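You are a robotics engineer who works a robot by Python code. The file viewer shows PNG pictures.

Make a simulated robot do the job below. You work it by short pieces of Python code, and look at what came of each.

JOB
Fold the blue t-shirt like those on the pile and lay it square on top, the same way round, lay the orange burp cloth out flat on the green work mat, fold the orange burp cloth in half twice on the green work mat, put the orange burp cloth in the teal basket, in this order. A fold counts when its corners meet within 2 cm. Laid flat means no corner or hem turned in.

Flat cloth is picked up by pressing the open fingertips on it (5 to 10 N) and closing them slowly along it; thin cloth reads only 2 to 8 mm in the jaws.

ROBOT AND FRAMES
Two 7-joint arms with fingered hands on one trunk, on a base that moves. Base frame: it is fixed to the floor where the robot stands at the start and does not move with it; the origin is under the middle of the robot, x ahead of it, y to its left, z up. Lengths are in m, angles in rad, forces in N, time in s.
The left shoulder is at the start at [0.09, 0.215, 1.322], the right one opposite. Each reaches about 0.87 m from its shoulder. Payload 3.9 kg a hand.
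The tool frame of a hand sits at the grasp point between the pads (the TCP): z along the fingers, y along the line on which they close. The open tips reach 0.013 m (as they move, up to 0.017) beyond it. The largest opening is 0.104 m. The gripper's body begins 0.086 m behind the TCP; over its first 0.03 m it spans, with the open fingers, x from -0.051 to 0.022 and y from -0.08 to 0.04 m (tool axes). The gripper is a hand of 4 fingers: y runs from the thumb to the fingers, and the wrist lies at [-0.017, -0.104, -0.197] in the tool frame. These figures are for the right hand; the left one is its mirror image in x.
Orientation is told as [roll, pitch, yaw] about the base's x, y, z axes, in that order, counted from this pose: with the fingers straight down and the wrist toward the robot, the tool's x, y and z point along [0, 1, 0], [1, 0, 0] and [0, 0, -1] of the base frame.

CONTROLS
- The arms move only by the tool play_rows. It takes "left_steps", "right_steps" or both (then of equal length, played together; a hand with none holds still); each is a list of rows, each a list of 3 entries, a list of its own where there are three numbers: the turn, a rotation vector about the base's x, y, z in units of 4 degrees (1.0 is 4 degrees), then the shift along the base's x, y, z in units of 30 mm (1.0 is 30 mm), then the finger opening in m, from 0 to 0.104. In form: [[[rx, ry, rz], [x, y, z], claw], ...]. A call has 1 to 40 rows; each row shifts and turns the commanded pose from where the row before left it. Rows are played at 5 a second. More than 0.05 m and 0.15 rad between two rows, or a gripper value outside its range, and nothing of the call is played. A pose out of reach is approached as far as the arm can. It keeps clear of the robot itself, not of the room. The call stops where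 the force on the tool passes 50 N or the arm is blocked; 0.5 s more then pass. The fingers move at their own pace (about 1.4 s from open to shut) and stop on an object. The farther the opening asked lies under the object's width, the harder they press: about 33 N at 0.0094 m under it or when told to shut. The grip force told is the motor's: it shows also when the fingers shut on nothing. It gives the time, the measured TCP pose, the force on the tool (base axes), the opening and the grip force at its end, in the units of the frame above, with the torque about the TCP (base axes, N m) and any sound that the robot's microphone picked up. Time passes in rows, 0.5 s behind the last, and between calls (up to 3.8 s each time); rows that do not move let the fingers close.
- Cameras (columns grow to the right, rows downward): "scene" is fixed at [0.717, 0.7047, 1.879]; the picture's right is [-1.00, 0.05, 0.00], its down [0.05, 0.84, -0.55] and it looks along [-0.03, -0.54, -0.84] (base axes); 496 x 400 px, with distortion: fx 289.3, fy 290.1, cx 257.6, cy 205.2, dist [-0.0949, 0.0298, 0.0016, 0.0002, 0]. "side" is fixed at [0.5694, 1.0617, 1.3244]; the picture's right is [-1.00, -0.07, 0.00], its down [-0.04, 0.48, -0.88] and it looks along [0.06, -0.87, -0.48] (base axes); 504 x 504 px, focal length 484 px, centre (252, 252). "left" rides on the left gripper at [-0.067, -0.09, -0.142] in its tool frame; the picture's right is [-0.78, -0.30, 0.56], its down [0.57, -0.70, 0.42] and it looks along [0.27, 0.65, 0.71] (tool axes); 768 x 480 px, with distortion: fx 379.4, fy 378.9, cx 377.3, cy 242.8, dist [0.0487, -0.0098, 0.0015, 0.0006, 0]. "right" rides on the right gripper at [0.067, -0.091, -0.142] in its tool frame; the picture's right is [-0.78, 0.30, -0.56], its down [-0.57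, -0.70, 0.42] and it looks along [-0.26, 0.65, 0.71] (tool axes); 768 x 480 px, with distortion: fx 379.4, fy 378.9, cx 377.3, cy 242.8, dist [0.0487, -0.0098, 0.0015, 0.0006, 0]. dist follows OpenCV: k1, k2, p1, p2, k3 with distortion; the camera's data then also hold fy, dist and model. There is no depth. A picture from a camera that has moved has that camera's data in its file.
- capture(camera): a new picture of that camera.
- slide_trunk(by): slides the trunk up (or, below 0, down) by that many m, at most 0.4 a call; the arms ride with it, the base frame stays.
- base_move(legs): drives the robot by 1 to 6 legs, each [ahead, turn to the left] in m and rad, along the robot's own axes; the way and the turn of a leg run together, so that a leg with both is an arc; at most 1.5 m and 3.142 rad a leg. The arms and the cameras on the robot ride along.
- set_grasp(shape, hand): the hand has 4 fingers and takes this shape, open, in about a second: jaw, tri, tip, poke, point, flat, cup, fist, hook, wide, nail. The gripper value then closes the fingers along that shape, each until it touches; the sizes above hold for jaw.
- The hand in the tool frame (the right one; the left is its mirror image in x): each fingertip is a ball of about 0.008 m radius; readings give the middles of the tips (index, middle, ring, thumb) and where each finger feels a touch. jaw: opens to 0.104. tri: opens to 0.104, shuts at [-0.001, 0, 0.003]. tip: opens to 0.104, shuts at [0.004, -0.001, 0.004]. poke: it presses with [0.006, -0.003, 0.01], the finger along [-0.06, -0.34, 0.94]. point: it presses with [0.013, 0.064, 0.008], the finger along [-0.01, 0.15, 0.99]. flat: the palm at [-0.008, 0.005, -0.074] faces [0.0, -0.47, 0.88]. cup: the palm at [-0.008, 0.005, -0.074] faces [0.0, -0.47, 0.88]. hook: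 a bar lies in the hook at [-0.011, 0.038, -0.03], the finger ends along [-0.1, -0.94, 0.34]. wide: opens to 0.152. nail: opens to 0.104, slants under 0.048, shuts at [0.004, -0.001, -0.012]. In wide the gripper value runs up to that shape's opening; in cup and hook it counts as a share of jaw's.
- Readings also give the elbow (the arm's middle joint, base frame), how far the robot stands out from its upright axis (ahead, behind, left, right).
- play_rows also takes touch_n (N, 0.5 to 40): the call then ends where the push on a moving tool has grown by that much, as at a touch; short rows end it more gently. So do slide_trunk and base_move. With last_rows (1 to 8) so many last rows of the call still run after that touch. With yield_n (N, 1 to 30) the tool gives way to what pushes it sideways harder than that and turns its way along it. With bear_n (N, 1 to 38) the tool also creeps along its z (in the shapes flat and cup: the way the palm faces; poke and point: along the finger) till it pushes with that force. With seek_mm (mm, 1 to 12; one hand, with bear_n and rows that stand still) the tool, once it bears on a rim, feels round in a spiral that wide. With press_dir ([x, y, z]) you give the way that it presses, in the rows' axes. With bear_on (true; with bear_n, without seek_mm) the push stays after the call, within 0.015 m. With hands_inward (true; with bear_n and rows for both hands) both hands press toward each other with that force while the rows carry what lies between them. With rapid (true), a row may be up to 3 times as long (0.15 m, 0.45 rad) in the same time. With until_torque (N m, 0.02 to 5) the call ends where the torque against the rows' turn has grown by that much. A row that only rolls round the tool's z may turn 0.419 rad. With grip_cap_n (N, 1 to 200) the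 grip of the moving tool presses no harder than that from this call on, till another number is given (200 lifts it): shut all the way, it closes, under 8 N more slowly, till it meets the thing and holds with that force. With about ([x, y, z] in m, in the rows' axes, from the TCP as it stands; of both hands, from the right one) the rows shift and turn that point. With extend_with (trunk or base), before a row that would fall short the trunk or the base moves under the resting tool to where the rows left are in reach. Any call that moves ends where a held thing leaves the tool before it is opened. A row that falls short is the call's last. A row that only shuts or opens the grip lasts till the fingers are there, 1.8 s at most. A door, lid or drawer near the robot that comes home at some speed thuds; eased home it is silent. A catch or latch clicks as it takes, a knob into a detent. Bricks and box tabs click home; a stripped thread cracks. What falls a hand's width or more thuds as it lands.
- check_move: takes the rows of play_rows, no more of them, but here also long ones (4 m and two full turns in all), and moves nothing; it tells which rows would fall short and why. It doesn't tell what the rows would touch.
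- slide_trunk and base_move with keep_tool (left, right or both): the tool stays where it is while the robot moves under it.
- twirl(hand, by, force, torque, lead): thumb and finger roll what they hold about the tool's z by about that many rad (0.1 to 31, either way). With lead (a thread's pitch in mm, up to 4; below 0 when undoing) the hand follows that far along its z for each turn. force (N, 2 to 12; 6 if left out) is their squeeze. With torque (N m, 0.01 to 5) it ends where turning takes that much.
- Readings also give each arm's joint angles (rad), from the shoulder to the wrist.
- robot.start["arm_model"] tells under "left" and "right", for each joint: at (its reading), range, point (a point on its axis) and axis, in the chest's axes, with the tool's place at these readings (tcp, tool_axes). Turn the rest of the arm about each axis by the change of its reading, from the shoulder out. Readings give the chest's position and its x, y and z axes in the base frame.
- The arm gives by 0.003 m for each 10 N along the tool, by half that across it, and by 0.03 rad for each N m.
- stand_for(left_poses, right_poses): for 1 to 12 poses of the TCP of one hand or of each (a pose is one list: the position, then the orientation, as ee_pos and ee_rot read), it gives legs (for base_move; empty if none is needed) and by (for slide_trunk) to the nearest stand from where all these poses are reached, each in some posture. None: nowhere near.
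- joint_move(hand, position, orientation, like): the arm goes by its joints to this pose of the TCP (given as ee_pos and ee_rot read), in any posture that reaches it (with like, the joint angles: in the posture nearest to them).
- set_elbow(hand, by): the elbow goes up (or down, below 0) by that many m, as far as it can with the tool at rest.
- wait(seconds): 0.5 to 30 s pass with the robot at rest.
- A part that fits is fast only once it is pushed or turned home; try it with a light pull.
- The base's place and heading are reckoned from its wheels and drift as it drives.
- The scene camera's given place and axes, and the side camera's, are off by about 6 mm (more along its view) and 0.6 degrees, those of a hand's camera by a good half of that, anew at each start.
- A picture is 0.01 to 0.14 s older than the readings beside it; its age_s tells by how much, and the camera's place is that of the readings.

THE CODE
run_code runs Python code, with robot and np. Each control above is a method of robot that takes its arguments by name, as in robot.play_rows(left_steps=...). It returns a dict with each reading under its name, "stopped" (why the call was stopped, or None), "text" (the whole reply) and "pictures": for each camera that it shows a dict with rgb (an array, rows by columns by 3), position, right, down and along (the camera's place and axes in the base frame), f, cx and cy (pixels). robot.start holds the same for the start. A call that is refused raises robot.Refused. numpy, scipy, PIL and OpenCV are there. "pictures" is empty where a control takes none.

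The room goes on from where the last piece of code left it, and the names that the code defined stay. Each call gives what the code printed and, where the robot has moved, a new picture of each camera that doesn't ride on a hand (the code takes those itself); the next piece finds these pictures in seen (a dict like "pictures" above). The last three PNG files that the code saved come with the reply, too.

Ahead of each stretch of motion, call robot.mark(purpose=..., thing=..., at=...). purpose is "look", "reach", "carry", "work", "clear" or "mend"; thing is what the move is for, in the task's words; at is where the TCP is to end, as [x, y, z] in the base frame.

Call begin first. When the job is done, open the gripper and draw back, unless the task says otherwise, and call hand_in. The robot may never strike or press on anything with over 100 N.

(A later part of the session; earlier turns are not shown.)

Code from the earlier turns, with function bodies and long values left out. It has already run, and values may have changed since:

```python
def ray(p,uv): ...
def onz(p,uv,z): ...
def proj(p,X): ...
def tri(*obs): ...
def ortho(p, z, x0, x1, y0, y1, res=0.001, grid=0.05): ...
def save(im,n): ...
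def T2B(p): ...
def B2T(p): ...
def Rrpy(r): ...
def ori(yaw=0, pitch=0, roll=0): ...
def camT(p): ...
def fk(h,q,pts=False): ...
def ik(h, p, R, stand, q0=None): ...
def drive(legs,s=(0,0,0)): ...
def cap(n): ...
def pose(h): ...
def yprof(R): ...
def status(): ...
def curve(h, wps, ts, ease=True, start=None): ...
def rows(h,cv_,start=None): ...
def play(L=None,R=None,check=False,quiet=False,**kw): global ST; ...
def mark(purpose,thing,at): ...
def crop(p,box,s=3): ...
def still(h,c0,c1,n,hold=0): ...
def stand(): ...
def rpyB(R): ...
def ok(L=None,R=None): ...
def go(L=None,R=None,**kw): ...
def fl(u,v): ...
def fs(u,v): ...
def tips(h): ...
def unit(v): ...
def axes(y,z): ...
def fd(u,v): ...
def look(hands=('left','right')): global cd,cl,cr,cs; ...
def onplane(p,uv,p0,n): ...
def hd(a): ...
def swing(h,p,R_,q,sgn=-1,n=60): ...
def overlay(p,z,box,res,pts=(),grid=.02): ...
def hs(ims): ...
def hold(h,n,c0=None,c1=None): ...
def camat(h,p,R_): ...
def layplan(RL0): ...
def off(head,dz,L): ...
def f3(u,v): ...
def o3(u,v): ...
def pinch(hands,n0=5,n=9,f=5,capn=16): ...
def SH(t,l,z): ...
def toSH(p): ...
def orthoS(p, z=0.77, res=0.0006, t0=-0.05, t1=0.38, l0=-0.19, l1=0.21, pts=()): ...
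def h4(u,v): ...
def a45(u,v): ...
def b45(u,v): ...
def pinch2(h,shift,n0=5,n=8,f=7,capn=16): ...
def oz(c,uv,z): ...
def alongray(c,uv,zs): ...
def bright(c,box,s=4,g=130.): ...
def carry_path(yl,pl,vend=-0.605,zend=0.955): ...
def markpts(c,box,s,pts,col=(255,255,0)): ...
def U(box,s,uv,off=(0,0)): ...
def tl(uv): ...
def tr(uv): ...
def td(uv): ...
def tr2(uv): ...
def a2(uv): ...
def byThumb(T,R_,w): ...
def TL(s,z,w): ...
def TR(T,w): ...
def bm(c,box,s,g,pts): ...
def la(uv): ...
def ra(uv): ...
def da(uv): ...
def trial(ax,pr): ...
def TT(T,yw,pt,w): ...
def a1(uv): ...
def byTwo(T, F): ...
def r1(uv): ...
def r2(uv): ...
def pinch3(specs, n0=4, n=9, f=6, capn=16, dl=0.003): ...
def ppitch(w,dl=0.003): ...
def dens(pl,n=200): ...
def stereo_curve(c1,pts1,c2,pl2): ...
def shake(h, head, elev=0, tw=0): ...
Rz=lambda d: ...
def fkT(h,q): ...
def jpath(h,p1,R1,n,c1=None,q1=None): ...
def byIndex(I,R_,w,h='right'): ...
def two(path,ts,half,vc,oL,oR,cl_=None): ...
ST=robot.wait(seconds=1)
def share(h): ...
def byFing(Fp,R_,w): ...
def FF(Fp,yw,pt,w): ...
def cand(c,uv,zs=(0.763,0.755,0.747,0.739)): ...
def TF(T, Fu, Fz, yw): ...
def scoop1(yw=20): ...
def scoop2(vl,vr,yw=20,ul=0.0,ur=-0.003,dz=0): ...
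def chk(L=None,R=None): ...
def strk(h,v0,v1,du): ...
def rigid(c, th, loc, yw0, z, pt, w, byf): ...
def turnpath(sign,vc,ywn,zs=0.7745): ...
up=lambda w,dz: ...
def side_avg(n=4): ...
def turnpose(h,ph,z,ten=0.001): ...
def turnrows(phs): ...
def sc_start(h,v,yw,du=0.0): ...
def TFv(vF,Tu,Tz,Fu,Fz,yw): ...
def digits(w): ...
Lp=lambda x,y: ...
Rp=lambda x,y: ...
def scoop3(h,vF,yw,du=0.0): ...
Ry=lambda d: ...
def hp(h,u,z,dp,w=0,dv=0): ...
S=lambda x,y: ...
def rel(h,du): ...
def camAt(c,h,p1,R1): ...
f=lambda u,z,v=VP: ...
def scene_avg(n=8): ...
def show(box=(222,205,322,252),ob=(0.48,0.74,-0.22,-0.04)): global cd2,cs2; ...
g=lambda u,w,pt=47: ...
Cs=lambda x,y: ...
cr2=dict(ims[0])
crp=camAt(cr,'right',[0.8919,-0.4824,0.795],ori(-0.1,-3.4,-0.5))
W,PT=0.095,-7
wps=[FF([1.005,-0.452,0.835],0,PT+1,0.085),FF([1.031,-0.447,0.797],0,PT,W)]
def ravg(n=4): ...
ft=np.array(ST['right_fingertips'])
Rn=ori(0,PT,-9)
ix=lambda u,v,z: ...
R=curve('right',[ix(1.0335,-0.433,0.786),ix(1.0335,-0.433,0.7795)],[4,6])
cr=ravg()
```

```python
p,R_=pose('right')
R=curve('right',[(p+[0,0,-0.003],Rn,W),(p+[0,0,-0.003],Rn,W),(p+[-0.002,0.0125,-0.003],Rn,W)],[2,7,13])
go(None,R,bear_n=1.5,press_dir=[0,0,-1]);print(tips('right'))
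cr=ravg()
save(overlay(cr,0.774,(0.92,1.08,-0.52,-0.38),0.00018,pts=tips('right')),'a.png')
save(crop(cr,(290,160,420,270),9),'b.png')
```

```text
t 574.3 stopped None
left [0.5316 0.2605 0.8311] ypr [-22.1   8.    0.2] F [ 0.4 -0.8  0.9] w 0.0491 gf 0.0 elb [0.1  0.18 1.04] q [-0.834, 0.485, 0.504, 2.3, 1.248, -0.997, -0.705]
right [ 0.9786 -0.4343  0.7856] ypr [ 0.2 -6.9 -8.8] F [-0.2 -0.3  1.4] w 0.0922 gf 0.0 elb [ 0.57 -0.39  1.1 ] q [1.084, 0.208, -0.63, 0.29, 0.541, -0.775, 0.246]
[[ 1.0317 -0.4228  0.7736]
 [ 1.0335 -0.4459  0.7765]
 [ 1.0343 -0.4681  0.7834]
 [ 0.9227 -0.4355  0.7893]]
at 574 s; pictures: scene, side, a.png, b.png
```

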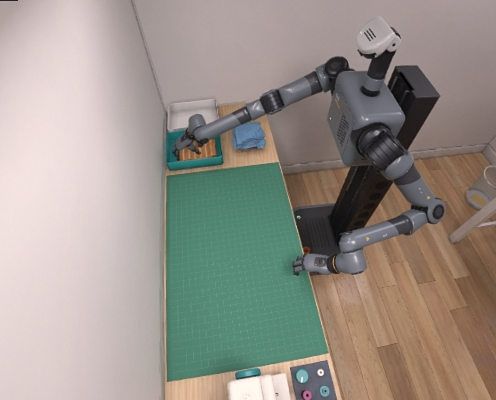

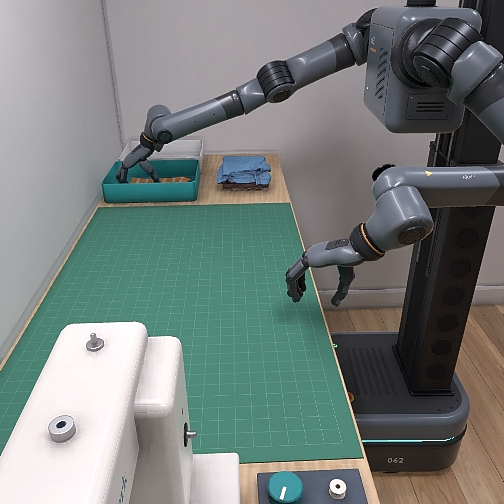

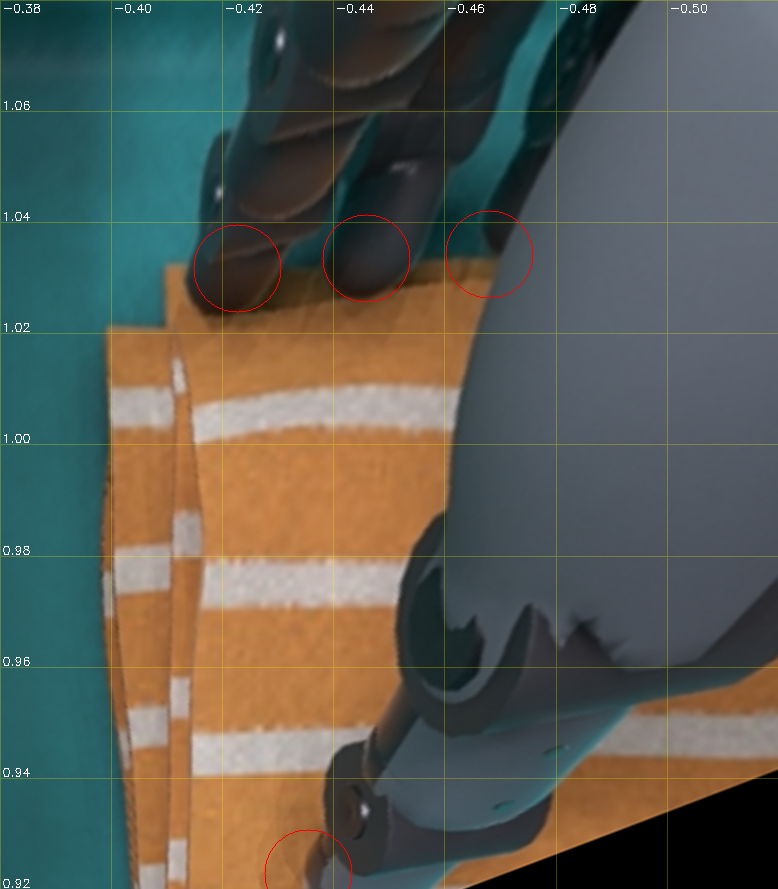

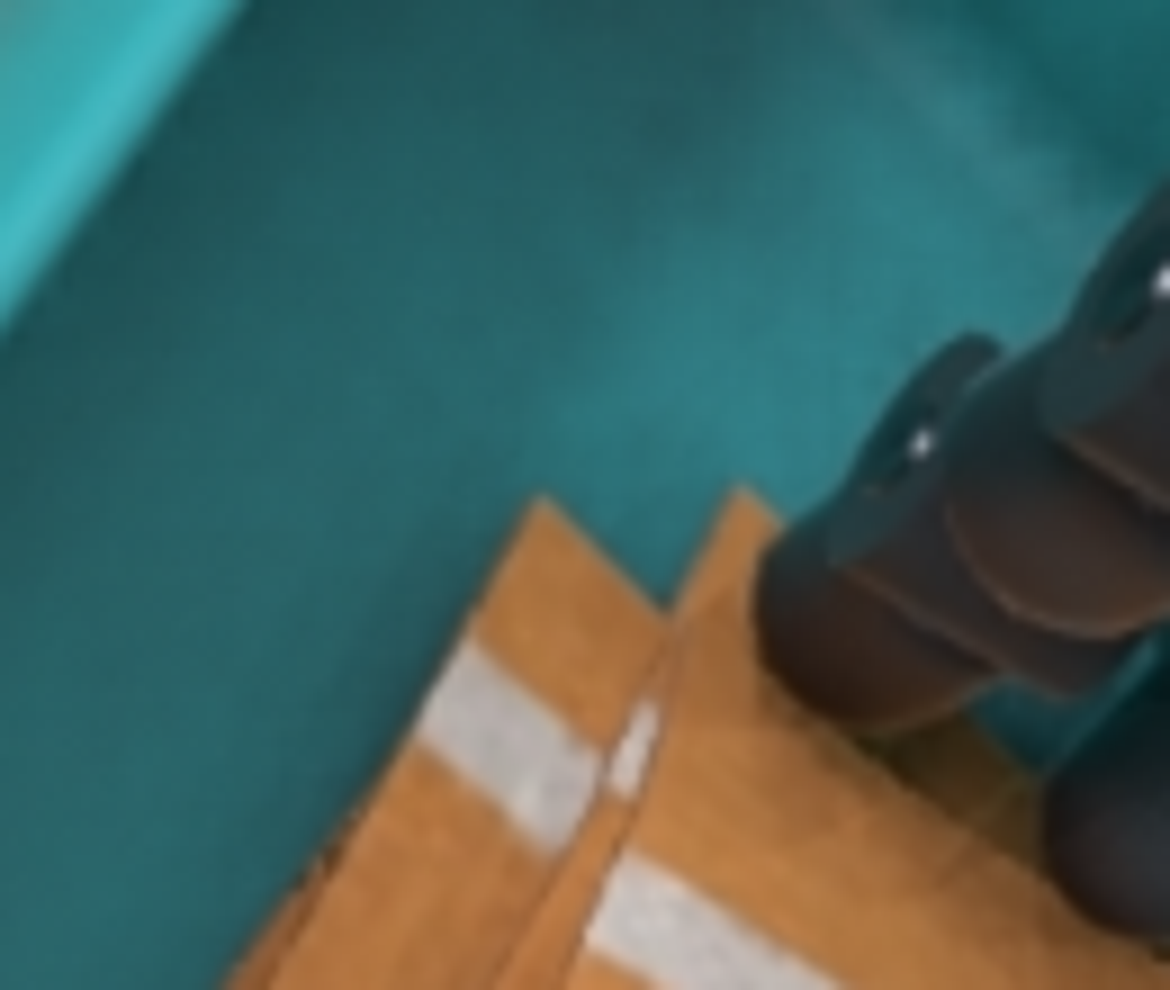

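```python
p,R_=pose('right')
R=curve('right',[(p+[0,0,0.02],Rn,W),(np.array([0.965,-0.44,0.87]),ori(0,-7,-5),W)],[3,8])
mark('clear','orange burp cloth',[0.965,-0.44,0.87])
go(None,R)
cr=ravg(6);cs2=scene_avg(6)
save(overlay(cr,0.772,(0.82,1.08,-0.60,-0.36),0.00025),'a.png')
save(crop(cr,(300,200,420,300),10),'b.png');save(crop(cs2,(160,120,230,175),16),'c.png');print(cr['position'])
```

```text
t 576.3 stopped None
left [0.5319 0.2606 0.831 ] ypr [-22.1   8.    0.2] F [-0.6 -0.3  0.2] w 0.0491 gf 0.1 elb [0.09 0.18 1.04] q [-0.834, 0.485, 0.504, 2.302, 1.25, -0.998, -0.703]
right [ 0.9647 -0.4388  0.8697] ypr [ 0.  -7.  -5.2] F [-0.8 -0.3  1.3] w 0.0922 gf 0.1 elb [ 0.54 -0.46  1.06] q [0.871, 0.391, -0.429, 0.939, 0.438, -1.168, 0.3]
[ 0.8905 -0.3597  1.0146]
at 576 s; pictures: scene, side, a.png, b.png, c.png
```

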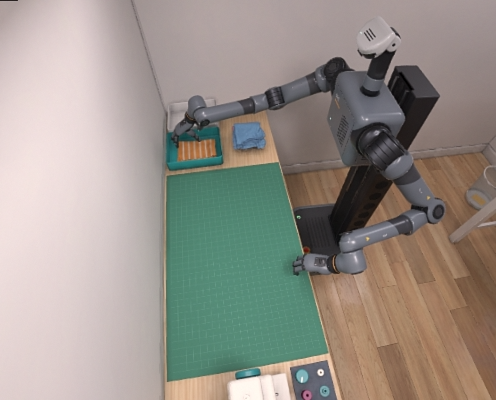

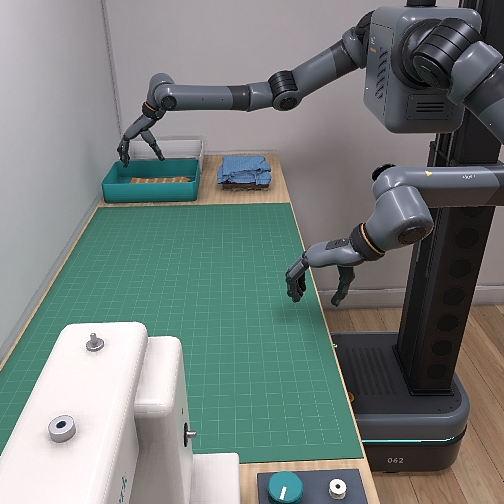

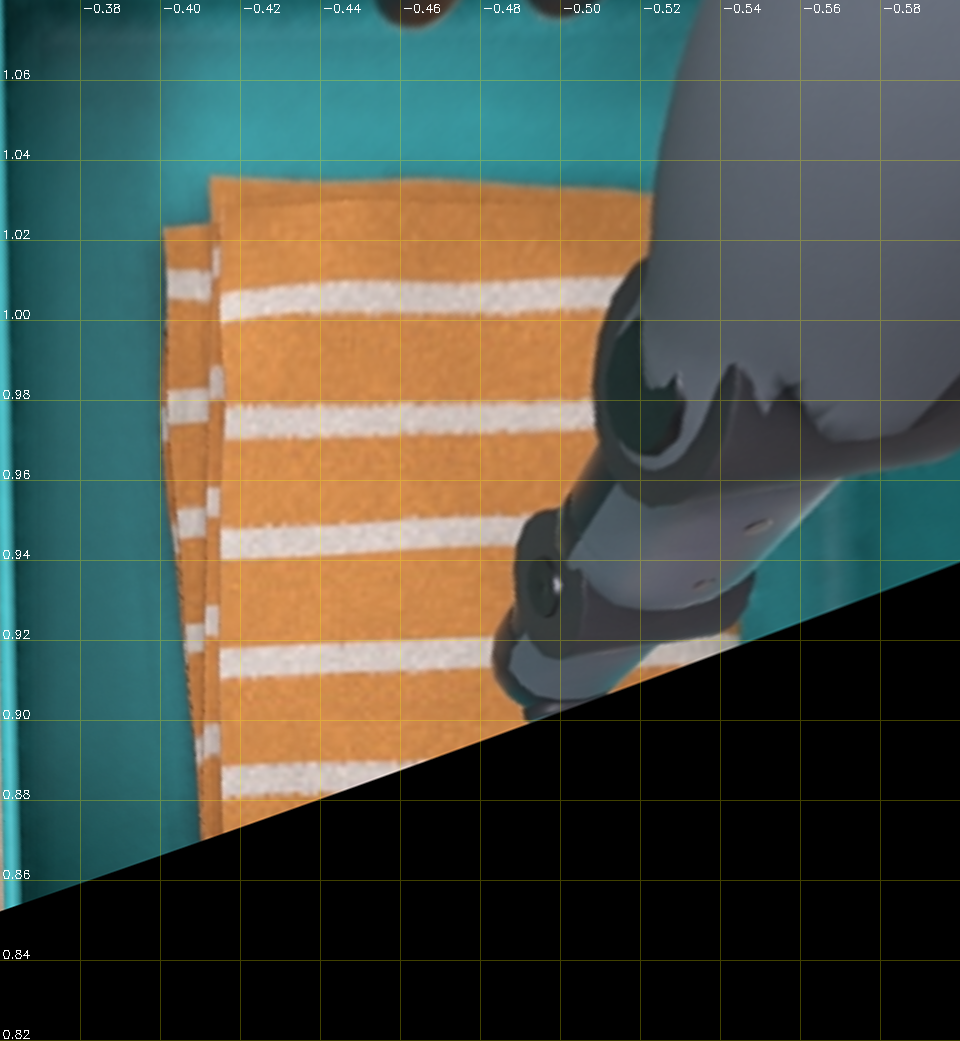

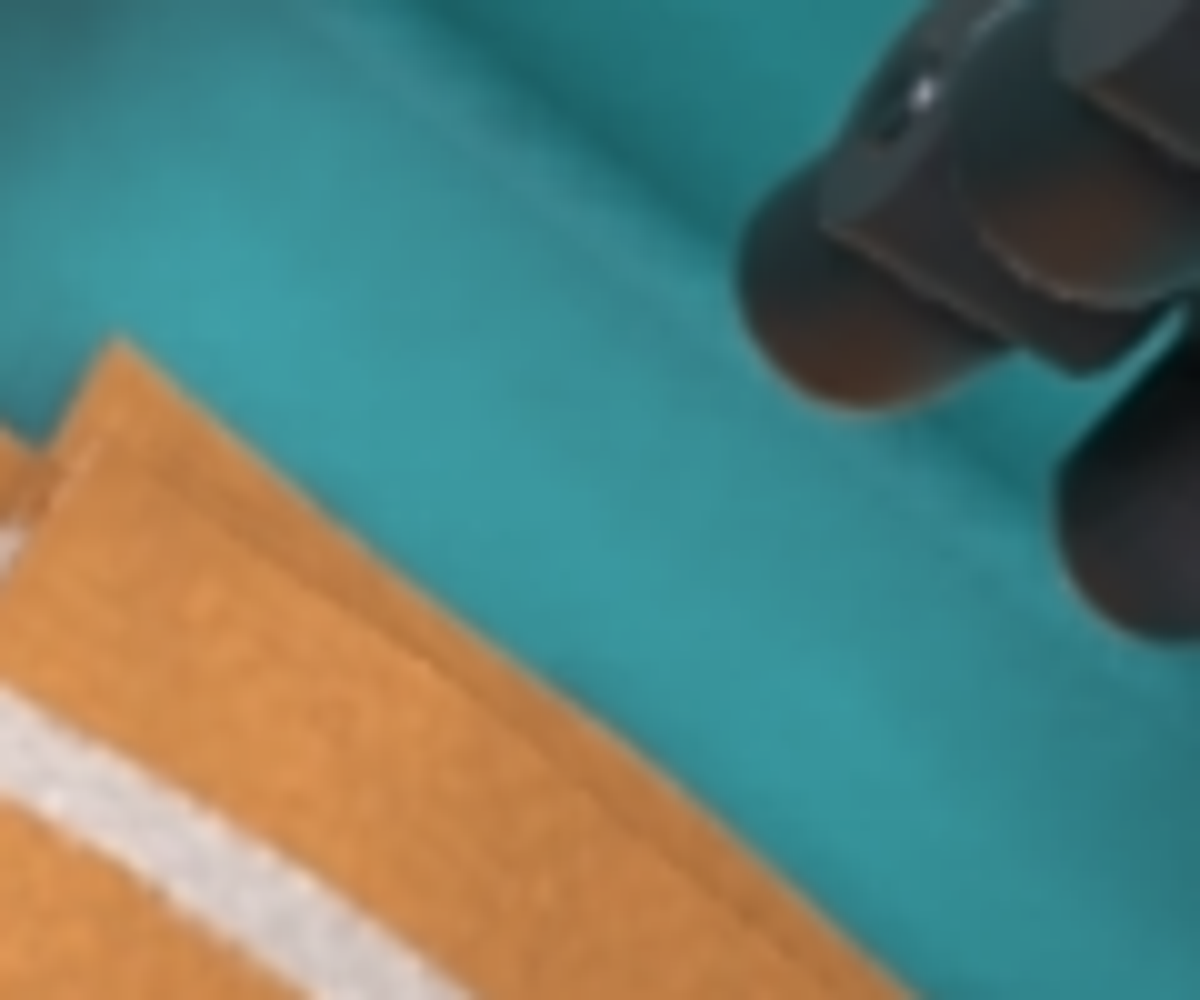

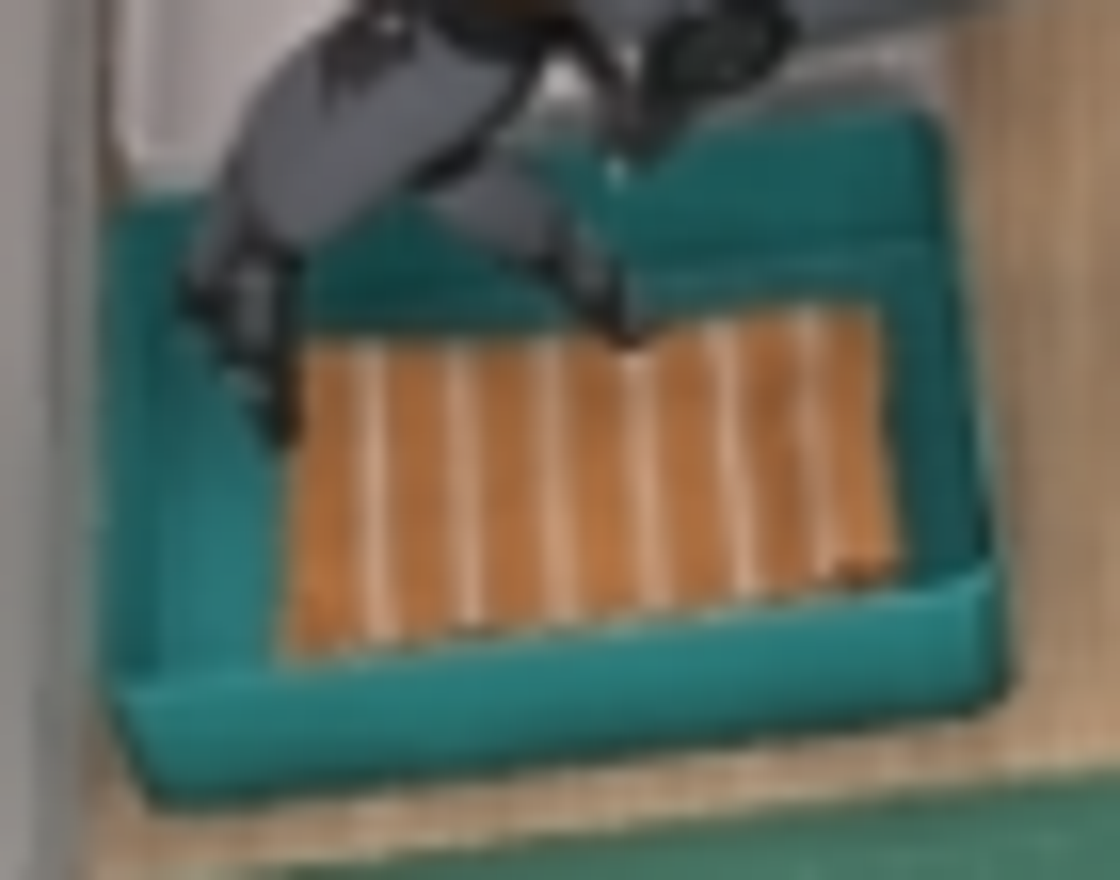

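```python
R=curve('right',[(np.array([0.90,-0.38,0.93]),ori(0,-2,-2),W),(np.array([0.76,-0.21,0.95]),ori(5,8),W)],[5,13])
mark('clear','orange burp cloth',[0.76,-0.21,0.95])
go(None,R)
cs2=scene_avg(8);cd2=side_avg(8)
save(crop(cs2,(155,90,300,190),9),'a.png');save(crop(cd2,(95,125,300,215),6),'b.png');save(cap('right')['rgb'],'c.png')
```

```text
t 579.4 stopped None
left [0.5318 0.2605 0.8311] ypr [-22.1   8.    0.2] F [ 0.9 -0.9  0.7] w 0.0491 gf 0.2 elb [0.09 0.18 1.04] q [-0.834, 0.485, 0.504, 2.302, 1.25, -0.998, -0.703]
right [ 0.7595 -0.2115  0.9489] ypr [ 4.9  8.4 -0.1] F [-0.8  0.4  0. ] w 0.0922 gf 0.2 elb [ 0.41 -0.45  0.96] q [0.374, 0.274, -0.709, 2.053, -0.073, -1.538, 0.756]
at 579 s; pictures: scene, side, a.png, b.png, c.png
```

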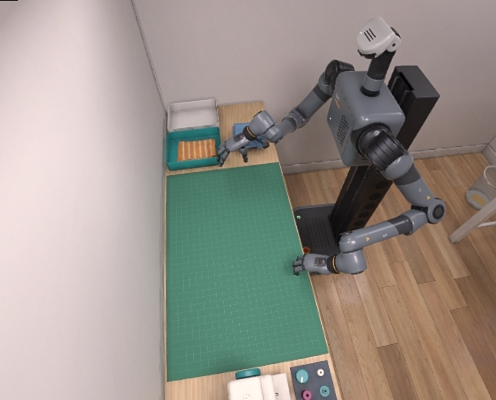

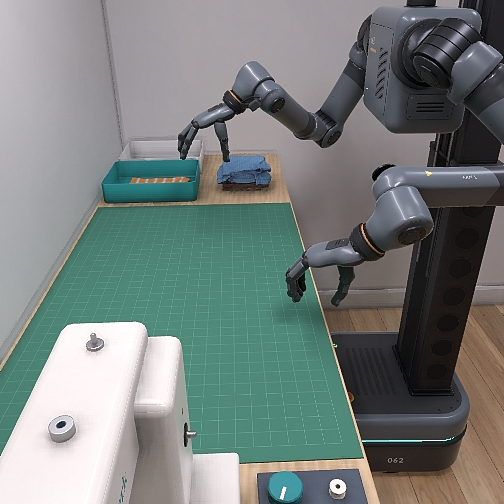

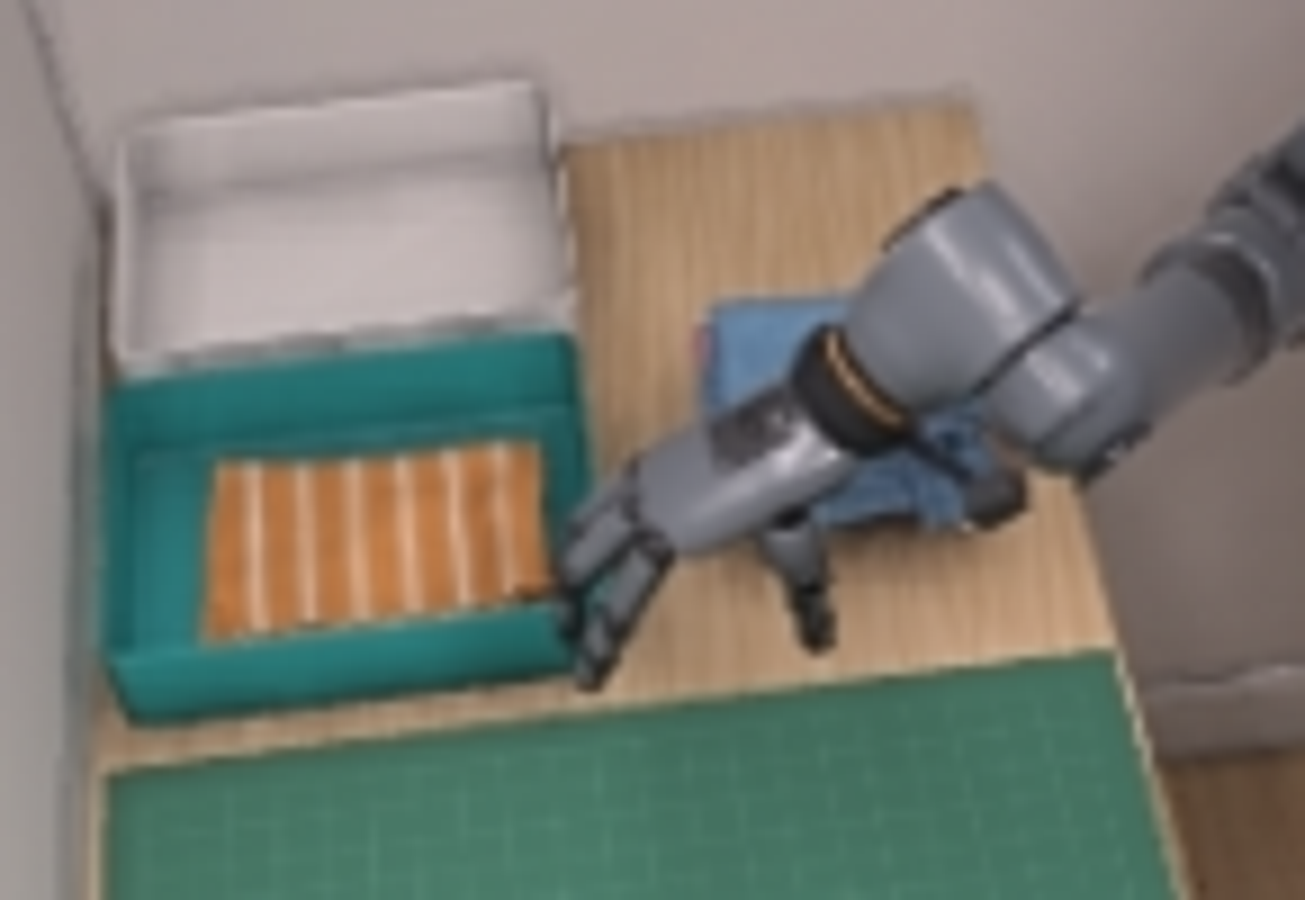

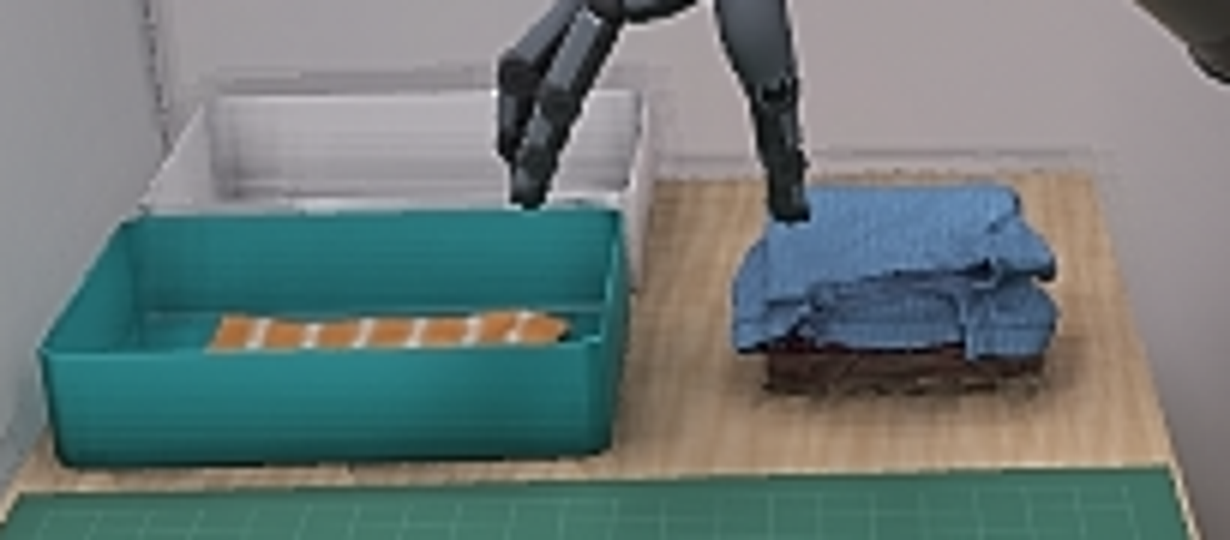

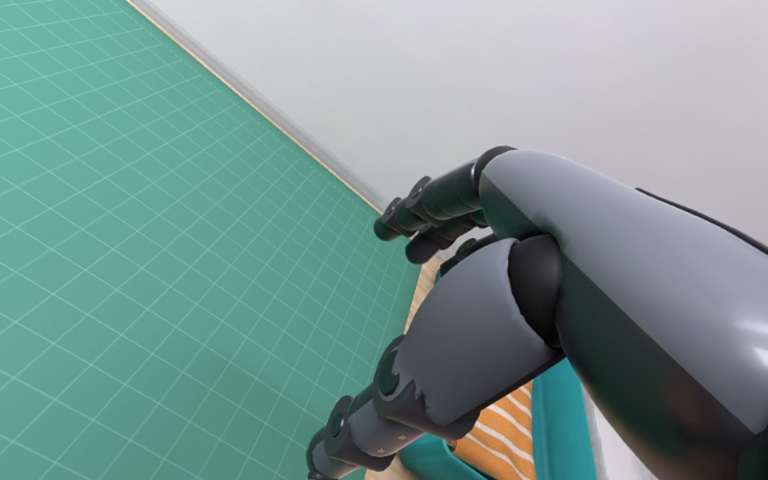

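Request:
hand_in()

```text
Handed in.
```

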